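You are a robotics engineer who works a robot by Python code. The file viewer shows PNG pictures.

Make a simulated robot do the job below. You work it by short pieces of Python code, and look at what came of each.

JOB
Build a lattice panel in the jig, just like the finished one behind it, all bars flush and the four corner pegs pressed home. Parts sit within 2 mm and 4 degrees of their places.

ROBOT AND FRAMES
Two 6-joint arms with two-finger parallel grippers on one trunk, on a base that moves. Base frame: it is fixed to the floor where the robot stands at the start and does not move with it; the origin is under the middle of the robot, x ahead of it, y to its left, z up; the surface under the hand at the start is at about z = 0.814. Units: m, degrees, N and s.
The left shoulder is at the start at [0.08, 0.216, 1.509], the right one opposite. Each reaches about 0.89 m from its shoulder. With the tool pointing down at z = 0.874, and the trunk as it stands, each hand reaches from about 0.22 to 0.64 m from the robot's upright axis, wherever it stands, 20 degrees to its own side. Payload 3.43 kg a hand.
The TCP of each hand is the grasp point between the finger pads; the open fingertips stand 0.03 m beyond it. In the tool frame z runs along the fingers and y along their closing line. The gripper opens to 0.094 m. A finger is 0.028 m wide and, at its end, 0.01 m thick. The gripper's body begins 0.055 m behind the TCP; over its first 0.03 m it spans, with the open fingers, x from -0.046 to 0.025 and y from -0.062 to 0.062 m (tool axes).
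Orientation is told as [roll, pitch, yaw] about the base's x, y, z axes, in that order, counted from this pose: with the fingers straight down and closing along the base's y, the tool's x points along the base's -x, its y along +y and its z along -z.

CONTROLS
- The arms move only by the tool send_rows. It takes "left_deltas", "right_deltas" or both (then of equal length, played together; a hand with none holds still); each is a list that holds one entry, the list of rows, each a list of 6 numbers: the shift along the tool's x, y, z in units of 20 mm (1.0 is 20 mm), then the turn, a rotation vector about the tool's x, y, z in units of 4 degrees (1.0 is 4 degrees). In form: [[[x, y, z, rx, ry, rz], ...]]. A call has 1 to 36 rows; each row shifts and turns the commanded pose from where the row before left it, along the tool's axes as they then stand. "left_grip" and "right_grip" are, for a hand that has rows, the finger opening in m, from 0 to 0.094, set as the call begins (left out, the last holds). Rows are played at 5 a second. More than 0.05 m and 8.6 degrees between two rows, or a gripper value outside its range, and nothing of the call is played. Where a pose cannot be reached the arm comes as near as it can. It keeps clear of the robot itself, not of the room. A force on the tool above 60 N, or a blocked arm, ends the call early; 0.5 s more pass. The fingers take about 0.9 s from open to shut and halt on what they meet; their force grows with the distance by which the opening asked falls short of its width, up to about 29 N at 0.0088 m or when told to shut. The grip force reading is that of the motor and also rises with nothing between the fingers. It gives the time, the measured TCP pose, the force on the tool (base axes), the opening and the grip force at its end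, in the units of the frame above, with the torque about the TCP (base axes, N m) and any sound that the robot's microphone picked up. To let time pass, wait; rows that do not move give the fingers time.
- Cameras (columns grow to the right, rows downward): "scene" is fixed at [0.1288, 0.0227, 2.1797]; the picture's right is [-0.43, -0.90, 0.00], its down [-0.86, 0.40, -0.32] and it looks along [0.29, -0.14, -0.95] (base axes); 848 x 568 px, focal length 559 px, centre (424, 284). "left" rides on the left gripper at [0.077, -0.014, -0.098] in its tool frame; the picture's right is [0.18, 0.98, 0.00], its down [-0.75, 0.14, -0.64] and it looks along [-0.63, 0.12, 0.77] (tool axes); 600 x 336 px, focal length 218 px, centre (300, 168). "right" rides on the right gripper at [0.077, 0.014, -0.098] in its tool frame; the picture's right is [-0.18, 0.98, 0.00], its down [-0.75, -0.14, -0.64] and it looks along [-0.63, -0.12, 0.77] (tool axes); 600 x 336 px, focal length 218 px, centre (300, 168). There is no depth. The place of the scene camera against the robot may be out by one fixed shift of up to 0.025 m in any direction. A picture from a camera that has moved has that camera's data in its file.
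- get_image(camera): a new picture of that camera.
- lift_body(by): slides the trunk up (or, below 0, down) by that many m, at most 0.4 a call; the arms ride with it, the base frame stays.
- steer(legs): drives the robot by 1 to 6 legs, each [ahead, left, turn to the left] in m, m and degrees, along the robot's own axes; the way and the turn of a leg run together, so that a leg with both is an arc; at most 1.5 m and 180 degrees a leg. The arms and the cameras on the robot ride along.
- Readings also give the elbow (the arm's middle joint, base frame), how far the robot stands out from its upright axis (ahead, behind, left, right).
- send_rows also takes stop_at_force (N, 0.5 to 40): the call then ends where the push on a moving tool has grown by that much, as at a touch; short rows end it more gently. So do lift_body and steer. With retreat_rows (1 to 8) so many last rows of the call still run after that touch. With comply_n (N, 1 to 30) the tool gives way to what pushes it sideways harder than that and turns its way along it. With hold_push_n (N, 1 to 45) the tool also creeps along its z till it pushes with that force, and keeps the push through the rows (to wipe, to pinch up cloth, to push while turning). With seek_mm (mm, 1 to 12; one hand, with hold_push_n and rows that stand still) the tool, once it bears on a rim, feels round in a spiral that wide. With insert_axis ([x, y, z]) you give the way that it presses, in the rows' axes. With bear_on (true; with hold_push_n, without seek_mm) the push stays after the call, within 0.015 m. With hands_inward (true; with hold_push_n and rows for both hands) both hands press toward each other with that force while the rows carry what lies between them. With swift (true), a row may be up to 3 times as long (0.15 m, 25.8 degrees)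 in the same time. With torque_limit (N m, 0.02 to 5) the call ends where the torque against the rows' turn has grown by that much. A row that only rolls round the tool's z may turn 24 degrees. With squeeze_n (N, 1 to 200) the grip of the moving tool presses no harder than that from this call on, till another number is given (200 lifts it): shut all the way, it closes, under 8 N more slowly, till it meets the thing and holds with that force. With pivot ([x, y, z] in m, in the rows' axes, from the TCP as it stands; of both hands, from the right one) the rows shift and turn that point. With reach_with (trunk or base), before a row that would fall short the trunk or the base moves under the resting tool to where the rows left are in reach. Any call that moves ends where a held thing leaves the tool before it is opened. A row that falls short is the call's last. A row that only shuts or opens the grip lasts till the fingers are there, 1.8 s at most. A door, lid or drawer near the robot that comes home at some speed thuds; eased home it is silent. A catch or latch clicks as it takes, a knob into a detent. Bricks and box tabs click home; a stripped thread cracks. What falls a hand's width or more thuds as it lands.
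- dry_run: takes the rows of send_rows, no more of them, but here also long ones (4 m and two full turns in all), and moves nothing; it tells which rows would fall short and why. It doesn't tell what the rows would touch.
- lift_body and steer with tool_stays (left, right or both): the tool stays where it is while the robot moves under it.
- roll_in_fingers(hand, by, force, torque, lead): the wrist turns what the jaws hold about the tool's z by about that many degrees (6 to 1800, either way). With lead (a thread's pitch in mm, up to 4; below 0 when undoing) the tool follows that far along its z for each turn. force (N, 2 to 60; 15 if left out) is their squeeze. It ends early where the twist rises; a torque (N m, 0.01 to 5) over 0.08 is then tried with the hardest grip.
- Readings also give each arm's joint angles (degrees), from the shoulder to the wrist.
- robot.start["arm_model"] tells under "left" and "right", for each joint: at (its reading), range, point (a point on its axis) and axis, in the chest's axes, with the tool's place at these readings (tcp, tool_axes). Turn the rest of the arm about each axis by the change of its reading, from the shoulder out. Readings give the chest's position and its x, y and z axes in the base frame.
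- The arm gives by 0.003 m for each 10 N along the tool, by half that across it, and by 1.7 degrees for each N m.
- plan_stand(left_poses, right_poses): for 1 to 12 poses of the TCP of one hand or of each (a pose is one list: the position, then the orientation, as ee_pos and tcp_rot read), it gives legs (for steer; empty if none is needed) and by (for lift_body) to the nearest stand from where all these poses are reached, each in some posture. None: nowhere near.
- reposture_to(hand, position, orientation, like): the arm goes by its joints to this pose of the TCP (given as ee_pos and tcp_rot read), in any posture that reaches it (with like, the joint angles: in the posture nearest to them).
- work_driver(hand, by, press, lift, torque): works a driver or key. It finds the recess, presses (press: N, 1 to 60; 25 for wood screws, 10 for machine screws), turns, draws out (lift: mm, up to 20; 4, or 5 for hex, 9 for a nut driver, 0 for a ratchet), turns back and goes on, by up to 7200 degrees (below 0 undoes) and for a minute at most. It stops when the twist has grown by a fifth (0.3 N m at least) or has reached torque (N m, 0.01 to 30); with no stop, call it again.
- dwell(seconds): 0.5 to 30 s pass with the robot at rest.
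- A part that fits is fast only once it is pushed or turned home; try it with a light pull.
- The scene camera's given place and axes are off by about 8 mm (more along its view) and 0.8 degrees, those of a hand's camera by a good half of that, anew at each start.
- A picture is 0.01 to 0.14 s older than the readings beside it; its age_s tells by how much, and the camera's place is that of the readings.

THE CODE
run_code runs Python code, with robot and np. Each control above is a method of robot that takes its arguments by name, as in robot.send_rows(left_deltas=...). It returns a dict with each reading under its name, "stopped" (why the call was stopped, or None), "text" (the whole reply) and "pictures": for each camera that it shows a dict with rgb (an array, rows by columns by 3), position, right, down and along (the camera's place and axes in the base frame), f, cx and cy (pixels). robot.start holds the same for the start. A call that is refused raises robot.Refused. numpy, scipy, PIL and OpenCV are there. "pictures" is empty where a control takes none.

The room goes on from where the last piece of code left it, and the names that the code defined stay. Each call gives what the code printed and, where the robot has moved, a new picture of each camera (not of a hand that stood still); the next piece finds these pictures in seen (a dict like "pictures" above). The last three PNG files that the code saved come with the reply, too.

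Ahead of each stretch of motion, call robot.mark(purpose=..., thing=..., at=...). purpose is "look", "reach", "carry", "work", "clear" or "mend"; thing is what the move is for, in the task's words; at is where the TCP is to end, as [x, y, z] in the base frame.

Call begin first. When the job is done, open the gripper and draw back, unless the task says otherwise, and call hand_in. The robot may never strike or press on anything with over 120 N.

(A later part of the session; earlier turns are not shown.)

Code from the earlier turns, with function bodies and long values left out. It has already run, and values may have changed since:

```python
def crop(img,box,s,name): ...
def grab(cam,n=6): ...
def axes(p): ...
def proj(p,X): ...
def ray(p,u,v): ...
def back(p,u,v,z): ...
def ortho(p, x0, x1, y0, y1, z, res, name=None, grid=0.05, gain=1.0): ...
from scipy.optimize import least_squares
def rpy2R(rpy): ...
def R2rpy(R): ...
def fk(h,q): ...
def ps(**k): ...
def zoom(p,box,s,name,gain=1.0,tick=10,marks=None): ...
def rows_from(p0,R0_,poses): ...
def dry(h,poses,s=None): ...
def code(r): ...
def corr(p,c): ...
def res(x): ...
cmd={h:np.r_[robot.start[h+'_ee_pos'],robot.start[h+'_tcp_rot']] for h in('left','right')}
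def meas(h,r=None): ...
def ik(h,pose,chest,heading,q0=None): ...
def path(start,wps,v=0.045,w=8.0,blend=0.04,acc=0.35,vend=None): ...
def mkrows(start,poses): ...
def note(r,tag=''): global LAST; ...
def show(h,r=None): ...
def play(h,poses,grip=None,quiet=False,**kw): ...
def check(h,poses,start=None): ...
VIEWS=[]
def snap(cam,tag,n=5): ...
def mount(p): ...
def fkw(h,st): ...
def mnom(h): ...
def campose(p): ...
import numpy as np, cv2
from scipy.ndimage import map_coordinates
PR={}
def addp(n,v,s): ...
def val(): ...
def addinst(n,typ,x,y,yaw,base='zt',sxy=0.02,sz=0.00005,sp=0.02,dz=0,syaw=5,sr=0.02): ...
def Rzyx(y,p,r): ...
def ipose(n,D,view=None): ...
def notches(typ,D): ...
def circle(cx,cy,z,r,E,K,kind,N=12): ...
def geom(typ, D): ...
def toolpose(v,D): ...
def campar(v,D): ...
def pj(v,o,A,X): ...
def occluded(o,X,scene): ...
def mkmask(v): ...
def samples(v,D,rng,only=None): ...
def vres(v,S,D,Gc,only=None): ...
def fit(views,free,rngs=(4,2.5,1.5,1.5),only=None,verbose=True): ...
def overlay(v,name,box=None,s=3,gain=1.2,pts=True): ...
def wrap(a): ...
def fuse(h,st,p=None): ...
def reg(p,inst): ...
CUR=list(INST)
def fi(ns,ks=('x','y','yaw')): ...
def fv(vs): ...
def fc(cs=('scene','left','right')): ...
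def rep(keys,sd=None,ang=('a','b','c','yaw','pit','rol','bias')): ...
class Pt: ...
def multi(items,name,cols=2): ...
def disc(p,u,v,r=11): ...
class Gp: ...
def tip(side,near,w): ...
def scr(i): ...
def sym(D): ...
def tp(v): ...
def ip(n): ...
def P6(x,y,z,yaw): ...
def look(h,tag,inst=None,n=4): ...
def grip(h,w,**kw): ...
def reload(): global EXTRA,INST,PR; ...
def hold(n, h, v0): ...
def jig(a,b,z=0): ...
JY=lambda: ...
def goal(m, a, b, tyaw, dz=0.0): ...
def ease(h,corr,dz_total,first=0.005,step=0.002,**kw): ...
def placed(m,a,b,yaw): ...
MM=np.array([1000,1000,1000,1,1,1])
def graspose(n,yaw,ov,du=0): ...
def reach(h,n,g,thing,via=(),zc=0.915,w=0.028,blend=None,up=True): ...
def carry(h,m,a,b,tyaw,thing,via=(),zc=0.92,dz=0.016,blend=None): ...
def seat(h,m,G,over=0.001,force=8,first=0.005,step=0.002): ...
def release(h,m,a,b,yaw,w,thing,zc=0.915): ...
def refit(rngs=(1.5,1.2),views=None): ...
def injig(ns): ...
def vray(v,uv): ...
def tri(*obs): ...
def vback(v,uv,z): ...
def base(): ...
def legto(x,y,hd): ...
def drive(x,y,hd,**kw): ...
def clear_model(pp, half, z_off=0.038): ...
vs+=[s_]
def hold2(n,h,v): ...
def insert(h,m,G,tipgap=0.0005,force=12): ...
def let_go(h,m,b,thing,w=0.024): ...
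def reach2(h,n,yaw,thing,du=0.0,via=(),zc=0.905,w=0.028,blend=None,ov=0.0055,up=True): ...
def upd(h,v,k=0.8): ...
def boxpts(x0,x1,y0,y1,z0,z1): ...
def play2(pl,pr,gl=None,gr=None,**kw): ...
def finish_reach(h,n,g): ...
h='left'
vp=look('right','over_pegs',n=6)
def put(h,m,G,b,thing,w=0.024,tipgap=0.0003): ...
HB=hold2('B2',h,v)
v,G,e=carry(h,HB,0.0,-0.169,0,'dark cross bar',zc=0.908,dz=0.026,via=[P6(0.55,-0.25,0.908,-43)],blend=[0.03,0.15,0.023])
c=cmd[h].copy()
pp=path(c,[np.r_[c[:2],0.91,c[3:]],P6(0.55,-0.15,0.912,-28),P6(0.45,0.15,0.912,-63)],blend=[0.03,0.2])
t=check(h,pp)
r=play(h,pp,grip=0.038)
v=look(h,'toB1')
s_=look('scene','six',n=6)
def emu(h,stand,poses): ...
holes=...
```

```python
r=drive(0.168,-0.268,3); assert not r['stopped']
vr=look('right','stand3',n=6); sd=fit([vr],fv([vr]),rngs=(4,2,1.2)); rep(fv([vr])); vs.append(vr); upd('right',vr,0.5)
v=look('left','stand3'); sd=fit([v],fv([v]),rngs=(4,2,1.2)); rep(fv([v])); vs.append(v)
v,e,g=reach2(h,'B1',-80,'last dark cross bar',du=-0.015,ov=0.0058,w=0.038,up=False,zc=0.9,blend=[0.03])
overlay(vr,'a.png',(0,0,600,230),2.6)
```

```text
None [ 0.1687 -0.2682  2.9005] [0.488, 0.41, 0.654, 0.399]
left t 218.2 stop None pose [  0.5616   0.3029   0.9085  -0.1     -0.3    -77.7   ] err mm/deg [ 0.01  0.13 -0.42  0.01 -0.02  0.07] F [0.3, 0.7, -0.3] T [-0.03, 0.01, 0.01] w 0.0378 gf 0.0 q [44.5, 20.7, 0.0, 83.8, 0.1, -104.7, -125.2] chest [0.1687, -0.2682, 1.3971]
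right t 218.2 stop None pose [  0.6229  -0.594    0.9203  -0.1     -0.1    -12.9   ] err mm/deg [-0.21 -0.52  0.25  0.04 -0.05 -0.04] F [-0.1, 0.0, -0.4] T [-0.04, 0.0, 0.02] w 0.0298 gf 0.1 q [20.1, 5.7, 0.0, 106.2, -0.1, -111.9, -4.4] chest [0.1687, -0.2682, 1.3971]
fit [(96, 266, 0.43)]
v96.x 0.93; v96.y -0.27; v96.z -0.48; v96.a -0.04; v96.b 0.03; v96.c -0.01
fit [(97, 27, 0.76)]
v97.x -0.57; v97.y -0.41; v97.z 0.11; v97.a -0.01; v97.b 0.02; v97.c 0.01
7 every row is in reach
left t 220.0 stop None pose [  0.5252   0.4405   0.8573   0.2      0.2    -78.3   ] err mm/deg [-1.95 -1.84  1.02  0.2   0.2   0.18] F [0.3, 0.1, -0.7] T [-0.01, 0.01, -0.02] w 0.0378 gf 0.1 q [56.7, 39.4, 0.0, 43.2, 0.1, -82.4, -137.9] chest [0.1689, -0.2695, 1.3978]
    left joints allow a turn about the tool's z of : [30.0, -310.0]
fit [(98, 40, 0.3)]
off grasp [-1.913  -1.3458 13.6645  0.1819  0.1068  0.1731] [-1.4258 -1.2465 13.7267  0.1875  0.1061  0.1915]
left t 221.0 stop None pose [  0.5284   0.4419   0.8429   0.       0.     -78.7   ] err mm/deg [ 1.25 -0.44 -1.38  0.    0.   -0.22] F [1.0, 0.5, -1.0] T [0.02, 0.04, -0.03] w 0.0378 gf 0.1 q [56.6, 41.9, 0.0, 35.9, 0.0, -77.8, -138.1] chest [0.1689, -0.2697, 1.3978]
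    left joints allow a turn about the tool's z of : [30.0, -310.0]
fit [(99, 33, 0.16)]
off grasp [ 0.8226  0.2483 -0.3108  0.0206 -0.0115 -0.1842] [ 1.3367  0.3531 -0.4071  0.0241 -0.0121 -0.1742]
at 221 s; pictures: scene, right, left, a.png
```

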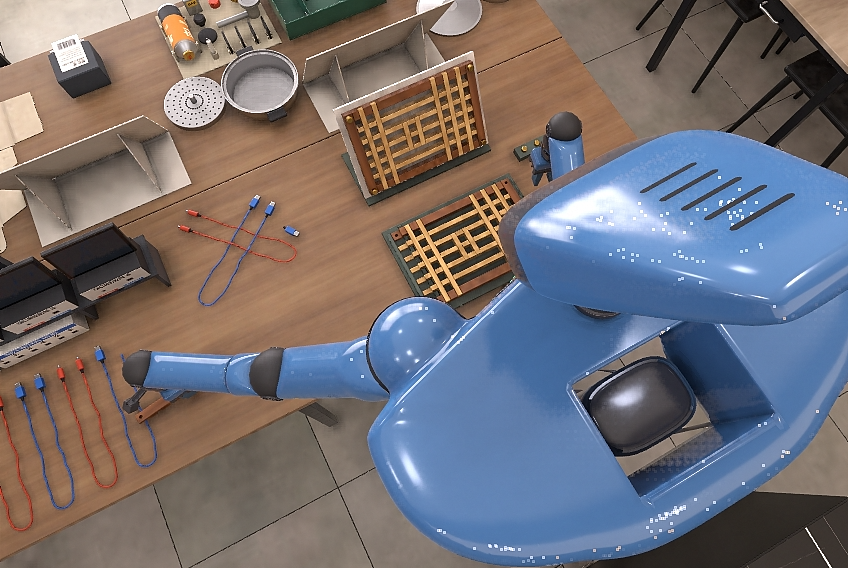

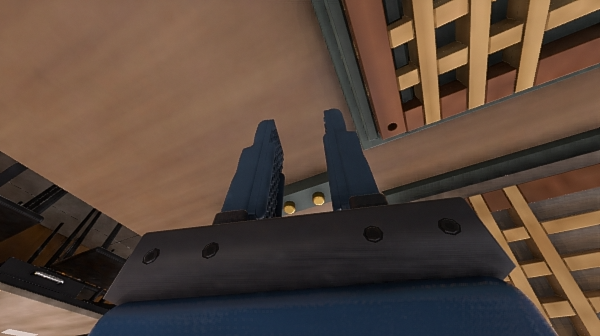

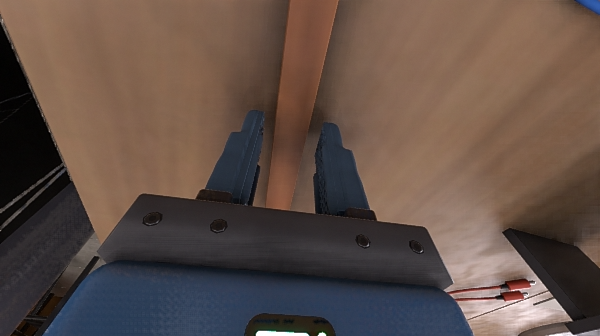

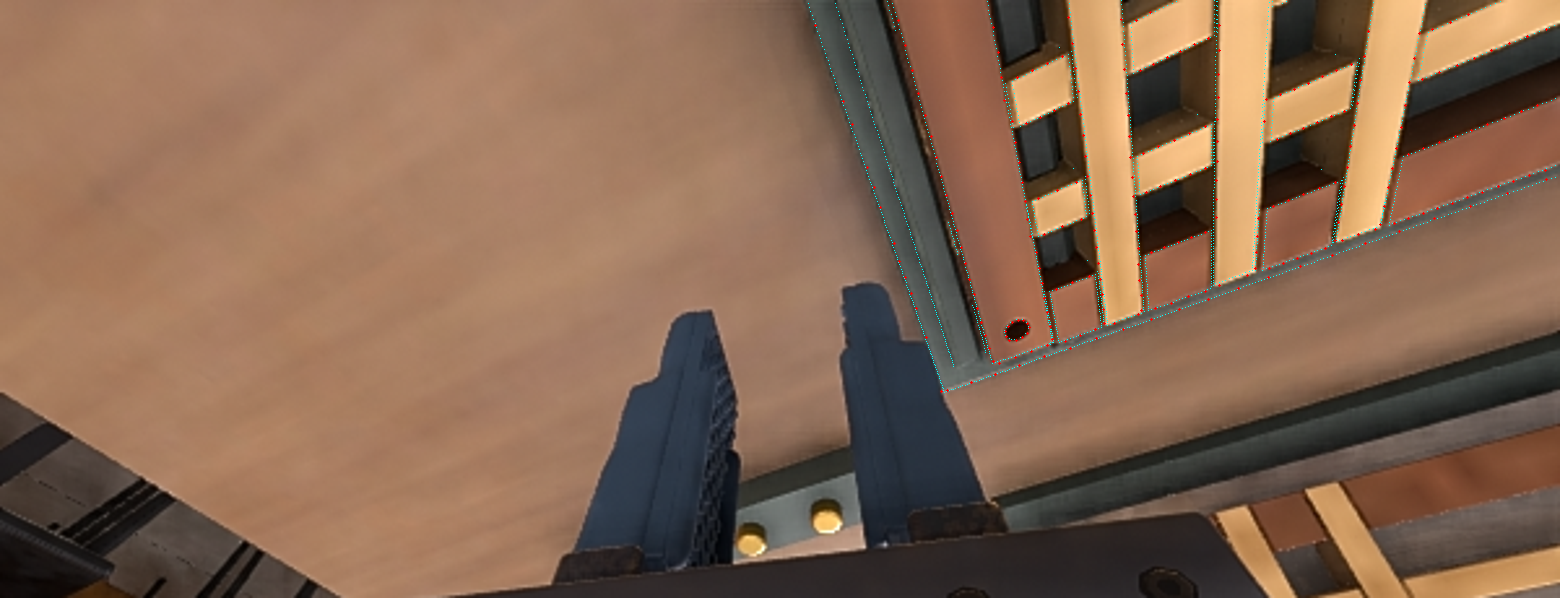

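```python
r=grip(h,0.0); HB=hold2('B1',h,v); assert 0.019<r['left_gripper_width']<0.0225
v,G,e=carry(h,HB,0.0,0.169,0,'last dark cross bar',zc=0.908,dz=0.026,via=[P6(0.56,0.1,0.908,-38)],blend=[0.03,0.15,0.023])
s_=look('scene','B1_hover',CUR+[HB],n=8); s_['tool']=v['tool']
for k in 'xyzabc': PR['v%d.%s'%(s_['id'],k)]=list(PR['v%d.%s'%(v['id'],k)])
sd=fit([s_],[HB+'.x'],rngs=(1.5,1.2),only=[HB]); rep([HB+'.x'],sd)
overlay(v,'a.png',(100,0,500,230),3.8); overlay(s_,'b.png',(370,200,470,320),9,pts=True)
```

```text
left t 221.7 stop None pose [  0.5286   0.442    0.8425   0.       0.     -78.7   ] err mm/deg [ 1.13 -0.44 -1.66 -0.    0.   -0.16] F [0.7, -0.2, -0.7] T [-0.03, 0.03, -0.01] w 0.0209 gf 29.6 q [56.6, 42.0, 0.0, 35.7, 0.0, -77.7, -138.0] chest [0.169, -0.2695, 1.3978]
    left_mean force : [-0.01, 0.04, -0.14]
    right_mean force : [0.24, -0.08, 0.13]
    left joints allow a turn about the tool's z of : [30.0, -310.0]
held B1 offset mm [-14.9269  -0.9194 -43.8859]
19 every row is in reach
left t 225.9 stop None pose [ 0.5781 -0.1931  0.8815  0.1     0.3     1.8   ] err mm/deg [ 0.93 -0.08 -2.16  0.1   0.3  -0.2 ] F [0.4, 0.4, 0.4] T [0.01, -0.02, 0.0] w 0.0209 gf 28.8 q [-25.4, 2.8, 0.0, 102.9, 0.0, -105.9, 24.3] chest [0.169, -0.2696, 1.3978]
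    left joints allow a turn about the tool's z of : [190.0, -140.0]
fit [(100, 531, 0.3)]
B1h.x -14.93~0.50; B1h.y -0.12~0.10; B1h.z -43.95~0.24; B1h.yaw 180.00~0.07; B1h.pit -0.00~0.15; B1h.rol -0.15~0.26
v100.x 0.48~0.05; v100.y -0.12~0.05; v100.z -0.16~0.09; v100.a 0.02~0.03; v100.b 0.10~0.03; v100.c 0.04~0.02
off goal [ 2.0352  0.8122 24.1733  0.1318  0.2963 -0.1668] [ 1.5519  0.9336 24.334   0.1066  0.1996 -0.2032] cmd [ 0.0041 -0.1182 25.9319  0.      0.      0.0022]
fit [(101, 4, 0.64)]
B1h.x -14.82~0.49
at 226 s; pictures: scene, left, a.png, b.png
```

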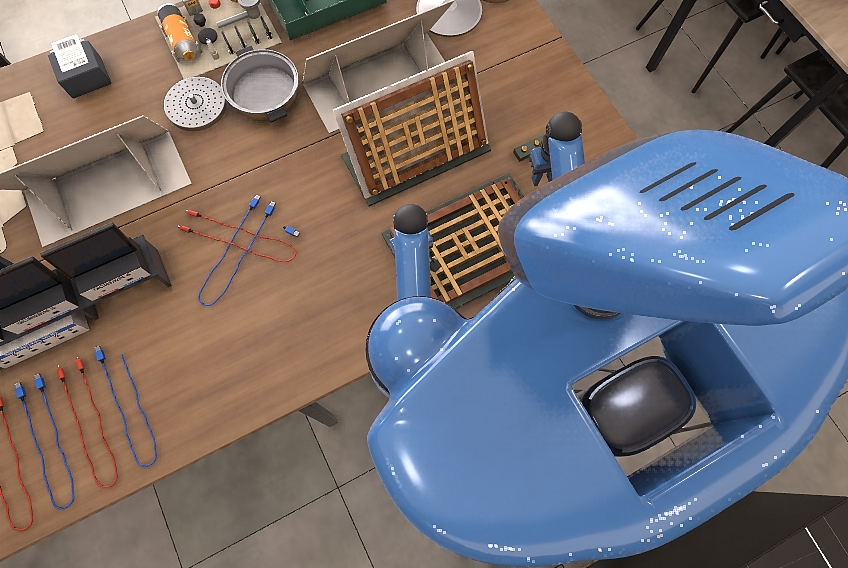

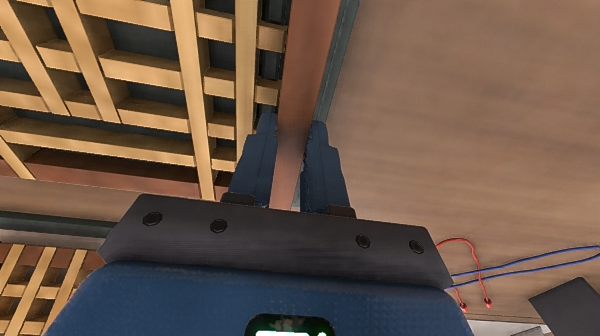

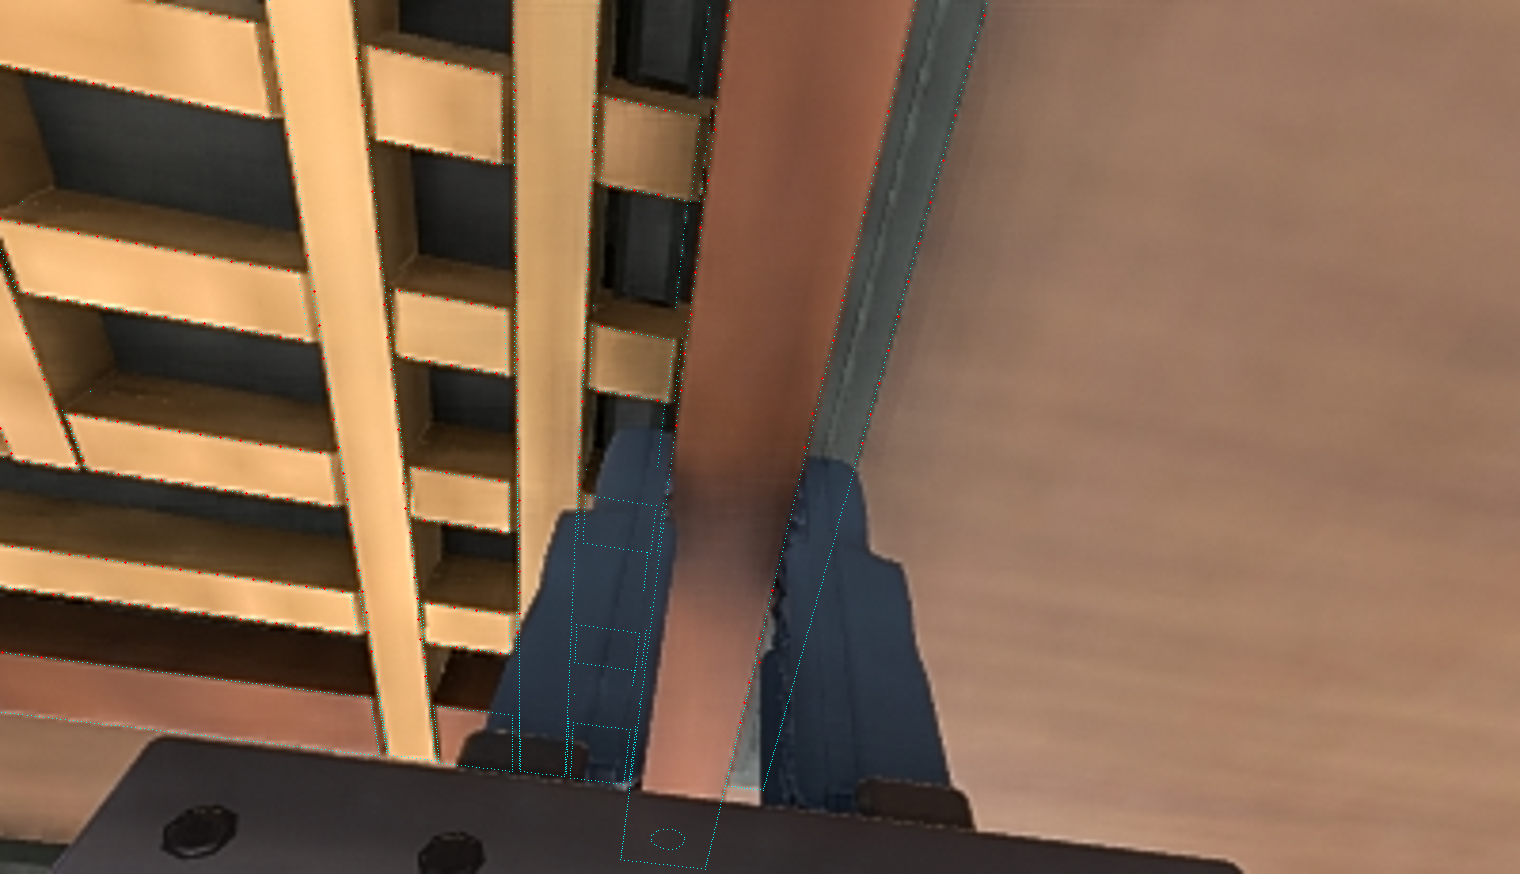

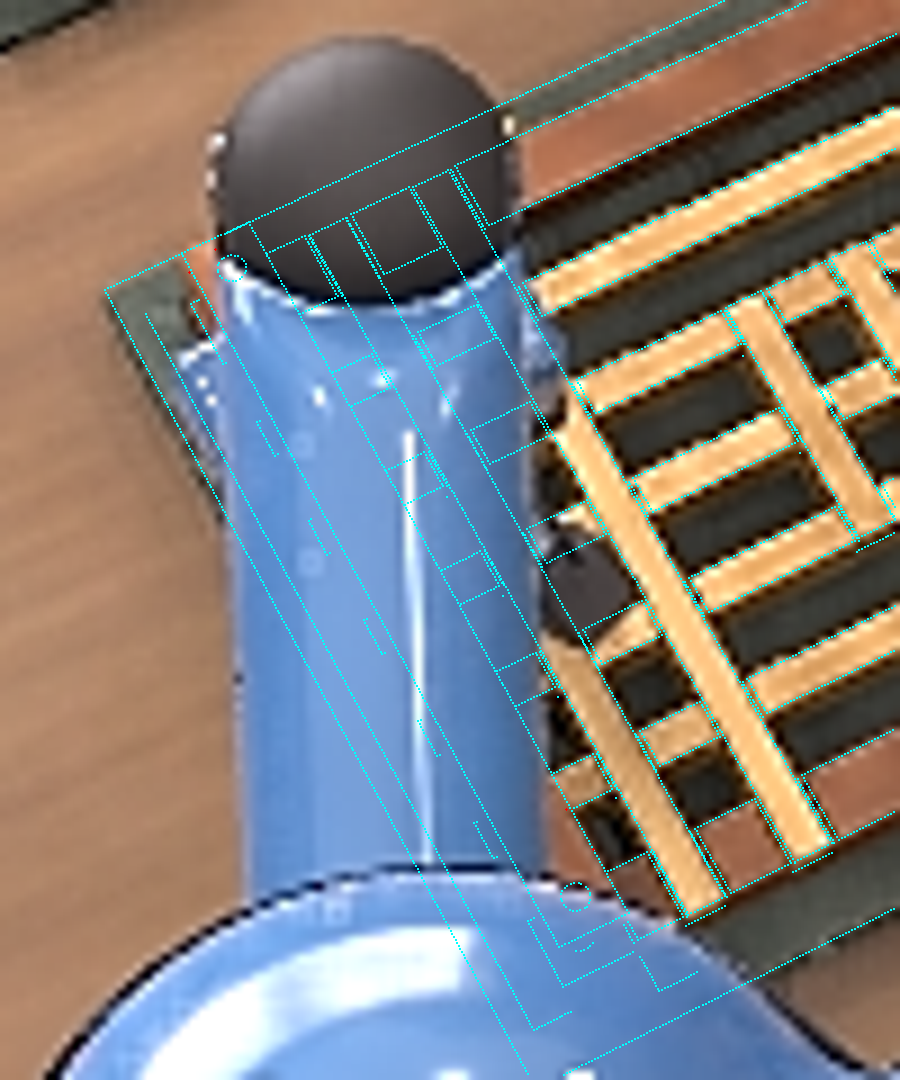

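```python
PR[HB+'.y'][0]=-0.00005; G=goal(HB,0,0.169,0)
n,v=put(h,HB,G,0.169,'last dark cross bar',w=0.036,tipgap=0.0)
```

```text
left t 228.3 stop None pose [ 0.5769 -0.1924  0.8661  0.     -0.1     1.9   ] err mm/deg [-0.16  0.58  2.1   0.   -0.1  -0.1 ] F [1.6, 1.1, 2.9] T [0.04, 0.0, -0.06] w 0.0209 gf 28.9 q [-25.9, 2.1, 0.0, 100.9, -0.1, -102.9, 24.9] chest [0.1688, -0.2695, 1.3978]
    left_mean force : [0.32, 1.34, 2.98]
    right_mean force : [-0.07, 0.32, -0.01]
    left joints allow a turn about the tool's z of : [190.0, -140.0]
fit [(102, 506, 0.32)]
off goal [-0.3055 -0.4417  8.649   0.0611 -0.0818 -0.0426] [-0.0055 -0.003   9.3786  0.037  -0.1451 -0.0603]
part in jig frame mm [ -0.2579 168.6271   8.6279]
Traceback (most recent call last):
  File "code72", line 3, in <module>
    n,v=put(h,HB,G,0.169,'last dark cross bar',w=0.036,tipgap=0.0)
        ~~~^^^^^^^^^^^^^^^^^^^^^^^^^^^^^^^^^^^^^^^^^^^^^^^^^^^^^^^
  File "code63", line 4, in put
    assert not r['stopped'] and e[2]<8
           ^^^^^^^^^^^^^^^^^^^^^^^^^^^
AssertionError
at 228 s; pictures: scene, left
```

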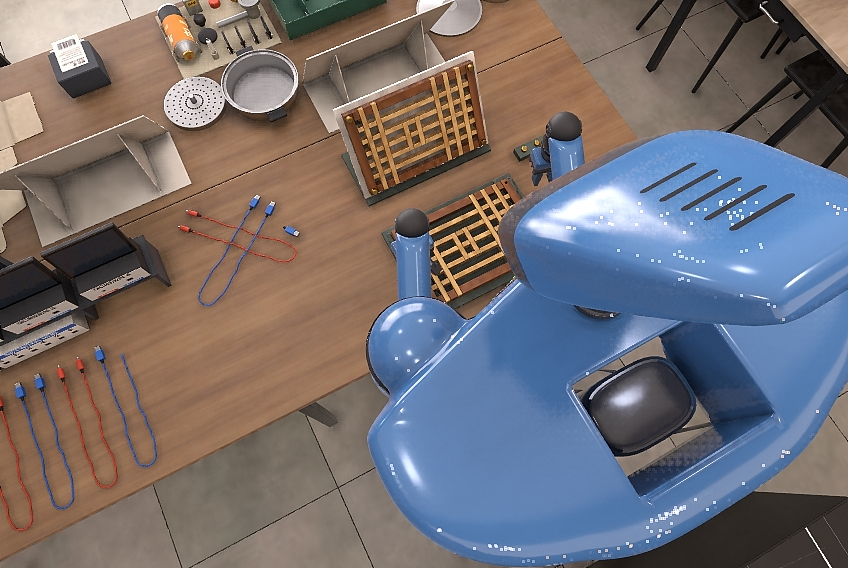

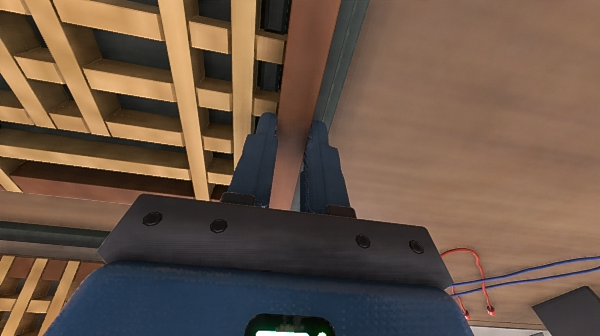

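```python
c=cmd[h].copy(); p1=c+[0.0001,0.0006,-0.0007,0,0,0.03]; p2=c+[0.0001,0.0006,-0.0017,0,0,0.03]
r=play(h,[p1,p2,p2,p2],stop_at_force=10)
v=look(h,HB+'_in2',CUR+[HB]); sd=fit([v],fv([v]),rngs=(3,1.5,1.2)); print((tp(v)-G)*MM)
```

```text
left t 229.3 stop None pose [ 0.5776 -0.1935  0.8662 -0.1    -0.1     1.9   ] err mm/deg [ 0.44 -1.12  3.9  -0.1  -0.1  -0.13] F [1.2, -0.1, 4.8] T [0.01, 0.08, -0.06] w 0.0209 gf 29.3 q [-25.7, 2.1, 0.0, 100.8, 0.0, -102.8, 24.8] chest [0.1688, -0.2699, 1.3978]
    left_mean force : [1.69, 0.07, 4.55]
    right_mean force : [0.16, 0.08, -0.24]
    left joints allow a turn about the tool's z of : [190.0, -140.0]
fit [(103, 503, 0.3)]
[ 0.2812 -0.3317  8.0585 -0.0278 -0.0885 -0.0173]
at 229 s; pictures: scene
```

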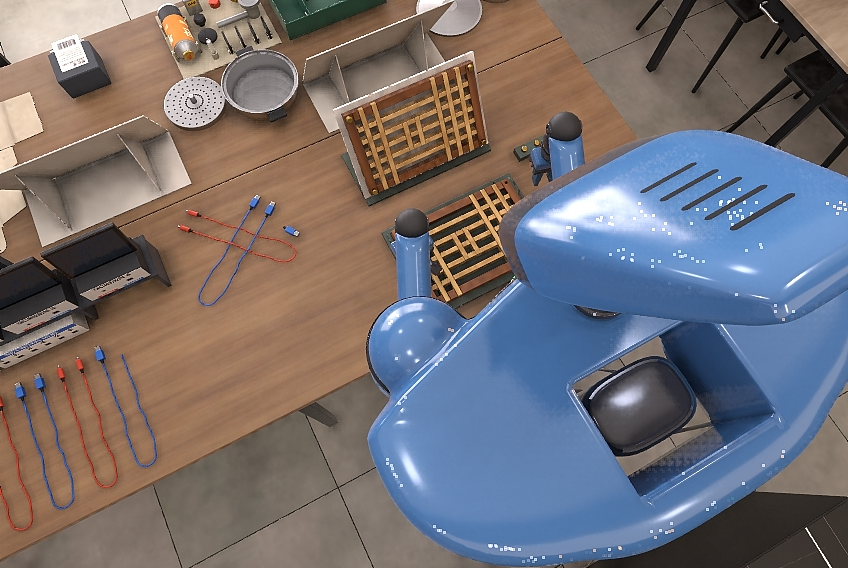

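```python
c=cmd[h].copy(); p1=c+[0.0008,0.0001,-0.0003,0,0,0]; p2=c+[0.0008,0.0001,-0.0008,0,0,0]
r=play(h,[p1,p2,p2,p2],stop_at_force=10)
v=look(h,HB+'_in3',CUR+[HB]); sd=fit([v],fv([v]),rngs=(3,1.5,1.2)); print((tp(v)-G)*MM)
```

```text
left t 230.3 stop None pose [ 0.578  -0.1931  0.8639 -0.1    -0.1     2.1   ] err mm/deg [ 0.04 -0.82  2.4  -0.1  -0.1   0.07] F [-0.6, 0.9, 2.9] T [0.01, -0.03, -0.03] w 0.0209 gf 28.6 q [-25.7, 2.1, 0.0, 100.4, 0.0, -102.4, 24.8] chest [0.1686, -0.2697, 1.3978]
    left_mean force : [0.01, 0.86, 3.56]
    right_mean force : [0.3, -0.12, -0.07]
    left joints allow a turn about the tool's z of : [190.0, -140.0]
fit [(104, 499, 0.33)]
[ 0.46   -0.1844  6.1066 -0.0575 -0.0859  0.049 ]
at 230 s; pictures: scene
```

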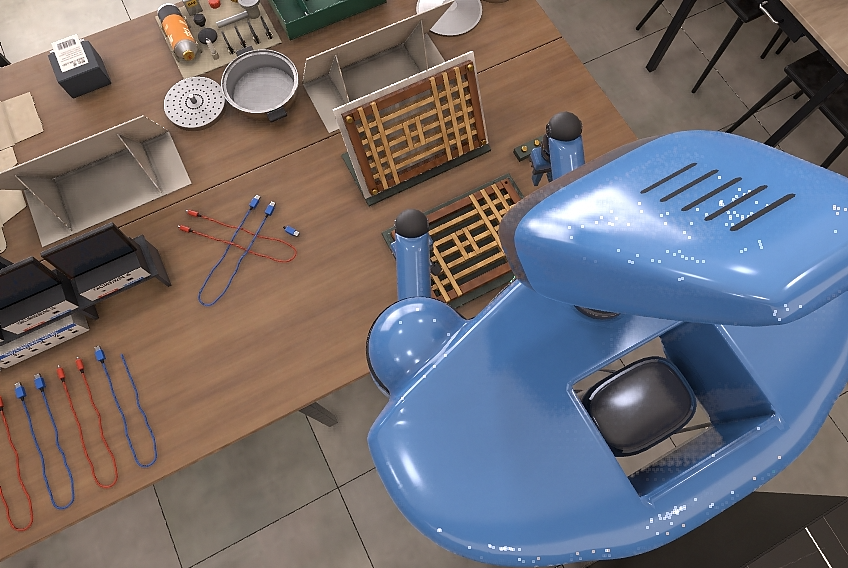

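```python
robot.mark(purpose='clear',thing='last dark cross bar',at=cmd[h][:3].tolist())
c=cmd[h].copy(); p1=c+[0,0,0.0022,0,0,0]
r=play(h,[p1,p1,p1,p1],grip=0.034)
n=placed(HB,0,0.169,0); PR[n+'.z'][2]=0.005; PR[n+'.pit'][2]=2.0
v=look(h,n+'_free',n=6); sd=fit([v],fv([v])+fi([n],('y','z','yaw')),rngs=(3,1.5,1.2)); injig([n]); vs.append(v); upd(h,v,0.6)
zoom(v,(200,0,420,215),5,'a.png',1.5)
```

```text
left t 231.2 stop None pose [ 0.5771 -0.1942  0.8637 -0.2    -0.1     2.    ] err mm/deg [-0.86 -1.92  0.   -0.2  -0.1  -0.03] F [1.4, -0.8, -0.5] T [0.01, 0.0, -0.01] w 0.0336 gf 0.0 q [-25.7, 2.1, 0.0, 100.6, 0.0, -102.5, 24.8] chest [0.1688, -0.2697, 1.3978]
    left_mean force : [0.2, 0.2, 0.11]
    right_mean force : [-0.23, 0.2, -0.02]
    left joints allow a turn about the tool's z of : [190.0, -140.0]
fit [(105, 508, 0.29)]
   B1j [ -0.01 168.83  -0.86] yaw 0.03 pit 0.00 rol 0.00
at 231 s; pictures: scene, left, a.png
```

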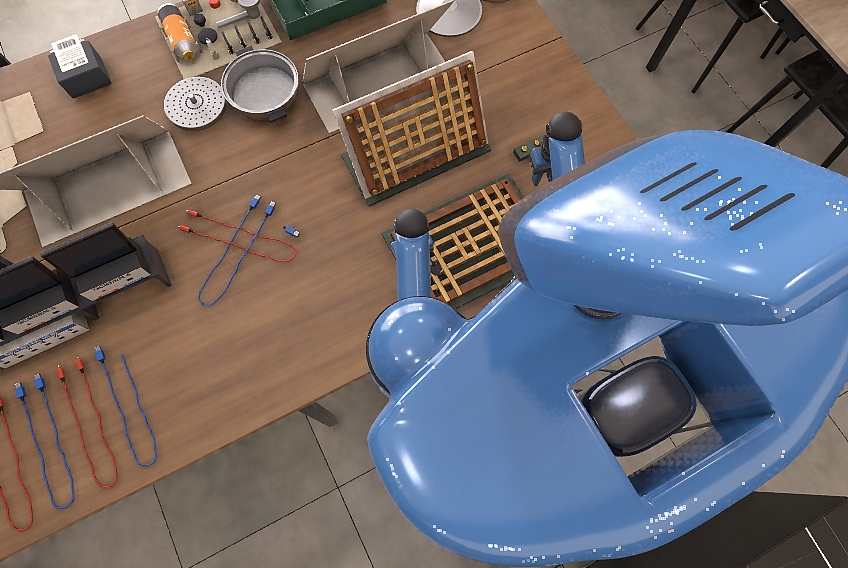

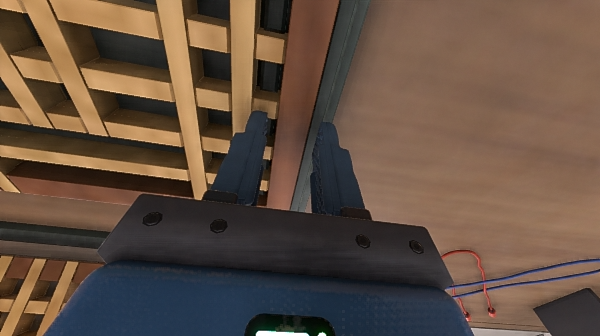

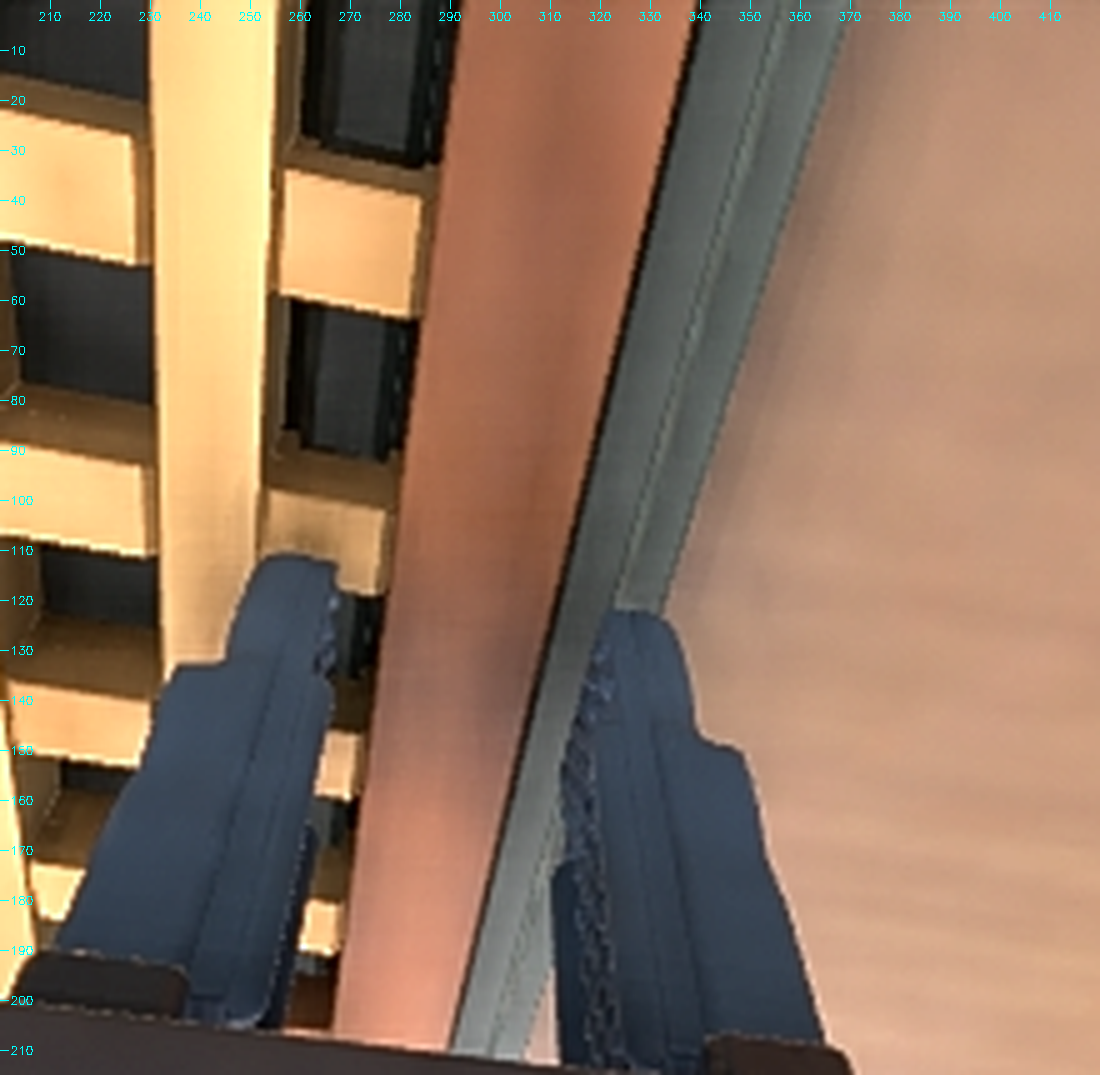

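```python
from skimage import measure as _m
```

```text
Traceback (most recent call last):
  File "code76", line 2, in <module>
    from skimage import measure as _m
ModuleNotFoundError: No module named 'skimage'
at 231 s; pictures: none, as the robot has not moved
```

```python
from scipy.spatial import ConvexHull
def cyl(x,y,z0,z1,R,c,N=40):
    a=np.linspace(0,2*np.pi,N,endpoint=False); cs=np.stack([np.cos(a),np.sin(a)],1)
    return np.concatenate([np.c_[[x,y]+r*cs,np.full(N,z)] for r,z in((R,z0),(R,z1-c),(R-c,z1))])
def sdist(poly_pts,q):
    e=ConvexHull(poly_pts).equations; return (q@e[:,:2].T+e[:,2]).max(1)
def gold(v):
    im=v['f32']; return (im[...,0]-im[...,2])/(im[...,0]+im[...,2]+12)
def outline(v,X,thr=None,n=48,rng=5):
    o,A=campar(v,val()); P=pj(v,o,A,X)[0]; c=P.mean(0); g=gold(v); out=[]
    if 'mask' not in v: v['mask']=mkmask(v)
    e=ConvexHull(P).equations
    for a in np.linspace(0,2*np.pi,n,endpoint=False):
        d=np.array([np.cos(a),np.sin(a)]); den=e[:,:2]@d; t=np.min(np.where(den>1e-9,-(e[:,:2]@c+e[:,2])/np.maximum(den,1e-9),1e9))
        s=np.arange(max(t-rng,1),t+rng,0.2); q=c+s[:,None]*d
        if q.min()<1 or q[:,0].max()>g.shape[1]-1 or q[:,1].max()>g.shape[0]-1: continue
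        if v['mask'][q[:,1].astype(int),q[:,0].astype(int)].any(): continue
        p=map_coordinates(g,[q[:,1]-.5,q[:,0]-.5],order=1); lo=p[-4:].mean(); hi=np.percentile(p,85)
        if hi-lo<0.22: continue
        th=(lo+hi)/2; i=np.where(p>th)[0][-1]
        if i>=len(s)-1: continue
        out.append(c+(s[i]+0.2*(p[i]-th)/(p[i]-p[i+1]))*d)
    return np.array(out)
PV=[VIEWS[i] for i in (10,36,54,55,60,61,vp['id'],96)]
pg=np.array([0.7584,-0.6282,0.7602,-0.6702,0.7618,-0.7121,0.7628,-0.7539,0.820,0.829,0.008,0.001])
for it in range(3):
    OB=[]
    for v_ in PV:
        for k in range(4):
            X=cyl(*pg[2*k:2*k+2],*pg[8:]); o,A=campar(v_,val()); P,z=pj(v_,o,A,X)
            if z.min()<0.03 or P[:,0].max()<0 or P[:,0].min()>600 or P[:,1].max()<0 or P[:,1].min()>336: continue
            q=outline(v_,X,rng=6 if it==0 else 3.5)
            if len(q)>12: OB.append((v_,o,A,k,q))
    f=lambda p: np.concatenate([sdist(pj(v_,o,A,cyl(*p[2*k:2*k+2],*p[8:]))[0],q) for v_,o,A,k,q in OB])
    s=least_squares(f,pg,loss='soft_l1',f_scale=0.4,x_scale=1e-3); pg=s.x
    print(len(OB),np.median(np.abs(s.fun)),pg*1000)
v_=VIEWS[55]; o,A=campar(v_,val()); zoom(v_,(370,0,470,190),6,'a.png',1.5,marks=np.concatenate([q for w_,_,_,_,q in OB if w_ is v_]))
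print('holder top',tri((VIEWS[55],(377.5,181.5)),(VIEWS[61],(474.5,175.5))), 'bottom',tri((VIEWS[55],(372,168)),(VIEWS[61],(459.5,160))))
```

```text
20 0.17889731509436047 [ 757.5631 -627.7208  759.0915 -669.7868  760.532  -711.7829  761.8819 -754.0276  820.7793  829.113     7.5589   -0.4651]
22 0.1703260311922108 [ 757.6227 -627.7695  759.1294 -669.8132  760.5838 -711.8261  761.9829 -754.0402  820.9063  829.3254    7.5415   -0.4861]
21 0.16584165800429673 [ 757.6278 -627.7706  759.1295 -669.8125  760.5886 -711.834   761.9539 -754.0283  820.8893  829.3486    7.5325   -0.4981]
holder top [ 0.7747 -0.6063  0.8211] bottom [ 0.7745 -0.6051  0.8025]
at 231 s; pictures: a.png
```

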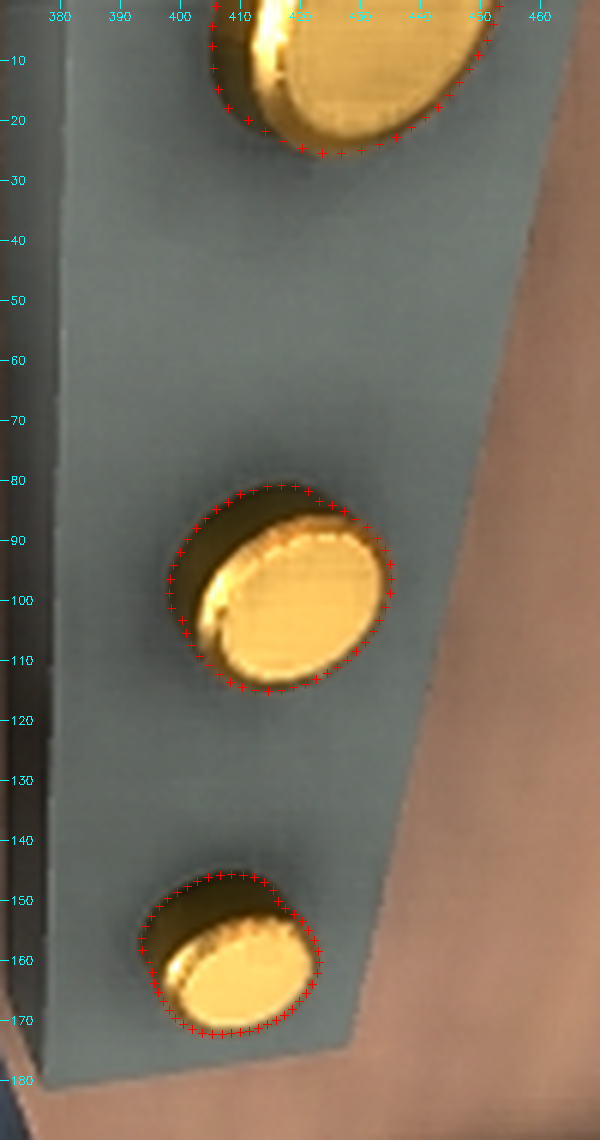

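```python
PEG=pg[:8].reshape(4,2).copy(); ZH=0.821; HH=0.0088; RP=0.0075
def pegpose(k): return P6(*PEG[k],ZH+0.0017+0.030,2)
def peg_in_view(v,xy,z0,free=(0,1)):
    # head centre from its outline in one view, height given
    o,A=campar(v,val()); p=np.array(xy,float)
    for rng in (7,4,3):
        q=outline(v,cyl(*p,z0,z0+HH,RP,0.0003),rng=rng)
        s=least_squares(lambda p: sdist(pj(v,o,A,cyl(*p,z0,z0+HH,RP,0.0003))[0],q),p,loss='soft_l1',f_scale=0.4,x_scale=1e-3); p=s.x
    return p,q,np.median(np.abs(s.fun))
def rack_fix(v,ks):
    # refine this view's pose on the peg heads still in the rack
    keys=['v%d.%s'%(v['id'],k) for k in 'xyz']
    for rng in (7,4,3):
        Q=[(k,outline(v,cyl(*PEG[k],ZH,ZH+HH,RP,0.0003),rng=rng)) for k in ks]; Q=[(k,q) for k,q in Q if len(q)>10]
        def f(d):
            D=val(); D.update(zip(keys,d)); o,A=campar(v,D)
            return np.concatenate([sdist(pj(v,o,A,cyl(*PEG[k],ZH,ZH+HH,RP,0.0003))[0],q)/0.7 for k,q in Q]+[d/0.0005])
        s=least_squares(f,[PR[k][0] for k in keys],loss='soft_l1',x_scale=1e-3)
        for k,a in zip(keys,s.x): PR[k][0]=a
    print('rack fix',[(k,len(q)) for k,q in Q],np.round(s.x*1000,2),round(np.median(np.abs(s.fun))*0.7,2))
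    return np.concatenate([q for k,q in Q])
c=cmd['left'].copy(); pl=path(c,[np.r_[c[:2],0.91,c[3:]],P6(0.53,0.05,0.915,2)],blend=0.03)
g=pegpose(0); c=cmd['right'].copy(); pr=path(c,[np.r_[g[:2],0.91,g[3:]],g+[0,0,0.014,0,0,0]],blend=0.035,v=0.03)
robot.mark(purpose='reach',thing='corner peg',at=g[:3].tolist())
r=play2(pl,pr,gr=0.029); assert not r['stopped']
h='right'
vl=look('left','park2',n=6); sd=fit([vl],fv([vl]),rngs=(4,2,1.2)); vs.append(vl); s_=look('scene','bars',n=6); vs.append(s_)
v=look(h,'P0_pre0'); q=rack_fix(v,[0,1,2,3]); print((tp(v)-g)*MM)
zoom(v,(60,0,460,220),3.8,'a.png',1.4,marks=q); overlay(vl,'b.png',(0,0,300,200),5,pts=False)
```

```text
10 every row is in reach
left t 233.6 stop None pose [ 0.5278  0.0506  0.915  -0.2    -0.1     2.1   ] err mm/deg [-2.2  0.6  0.  -0.2 -0.1  0.1] F [-0.7, 0.3, 0.0] T [0.02, 0.01, -0.01] w 0.0336 gf 0.1 q [16.3, -5.8, 0.0, 118.2, 0.2, -112.4, -17.0] chest [0.1689, -0.2696, 1.3978]
    left joints allow a turn about the tool's z of : [150.0, -180.0]
    right joints allow a turn about the tool's z of : [190.0, -150.0]
right t 233.6 stop None pose [ 0.7565 -0.6306  0.8676 -0.1    -0.1     2.    ] err mm/deg [-1.13 -2.83  0.9  -0.1  -0.1   0.  ] F [0.0, 0.2, -0.1] T [0.02, 0.02, -0.02] w 0.0298 gf 0.2 q [19.5, 27.5, 0.0, 65.6, -0.1, -93.0, -18.6] chest [0.1689, -0.2696, 1.3978]
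    left joints allow a turn about the tool's z of : [150.0, -180.0]
    right joints allow a turn about the tool's z of : [190.0, -150.0]
fit [(106, 92, 1.13)]
rack fix [(0, 48), (1, 27), (2, 48), (3, 48)] [-0.04  0.35 -0.47] 0.35
[-0.7923 -2.1266 15.35   -0.1292 -0.062  -0.0047]
at 234 s; pictures: scene, right, left, a.png, b.png
```

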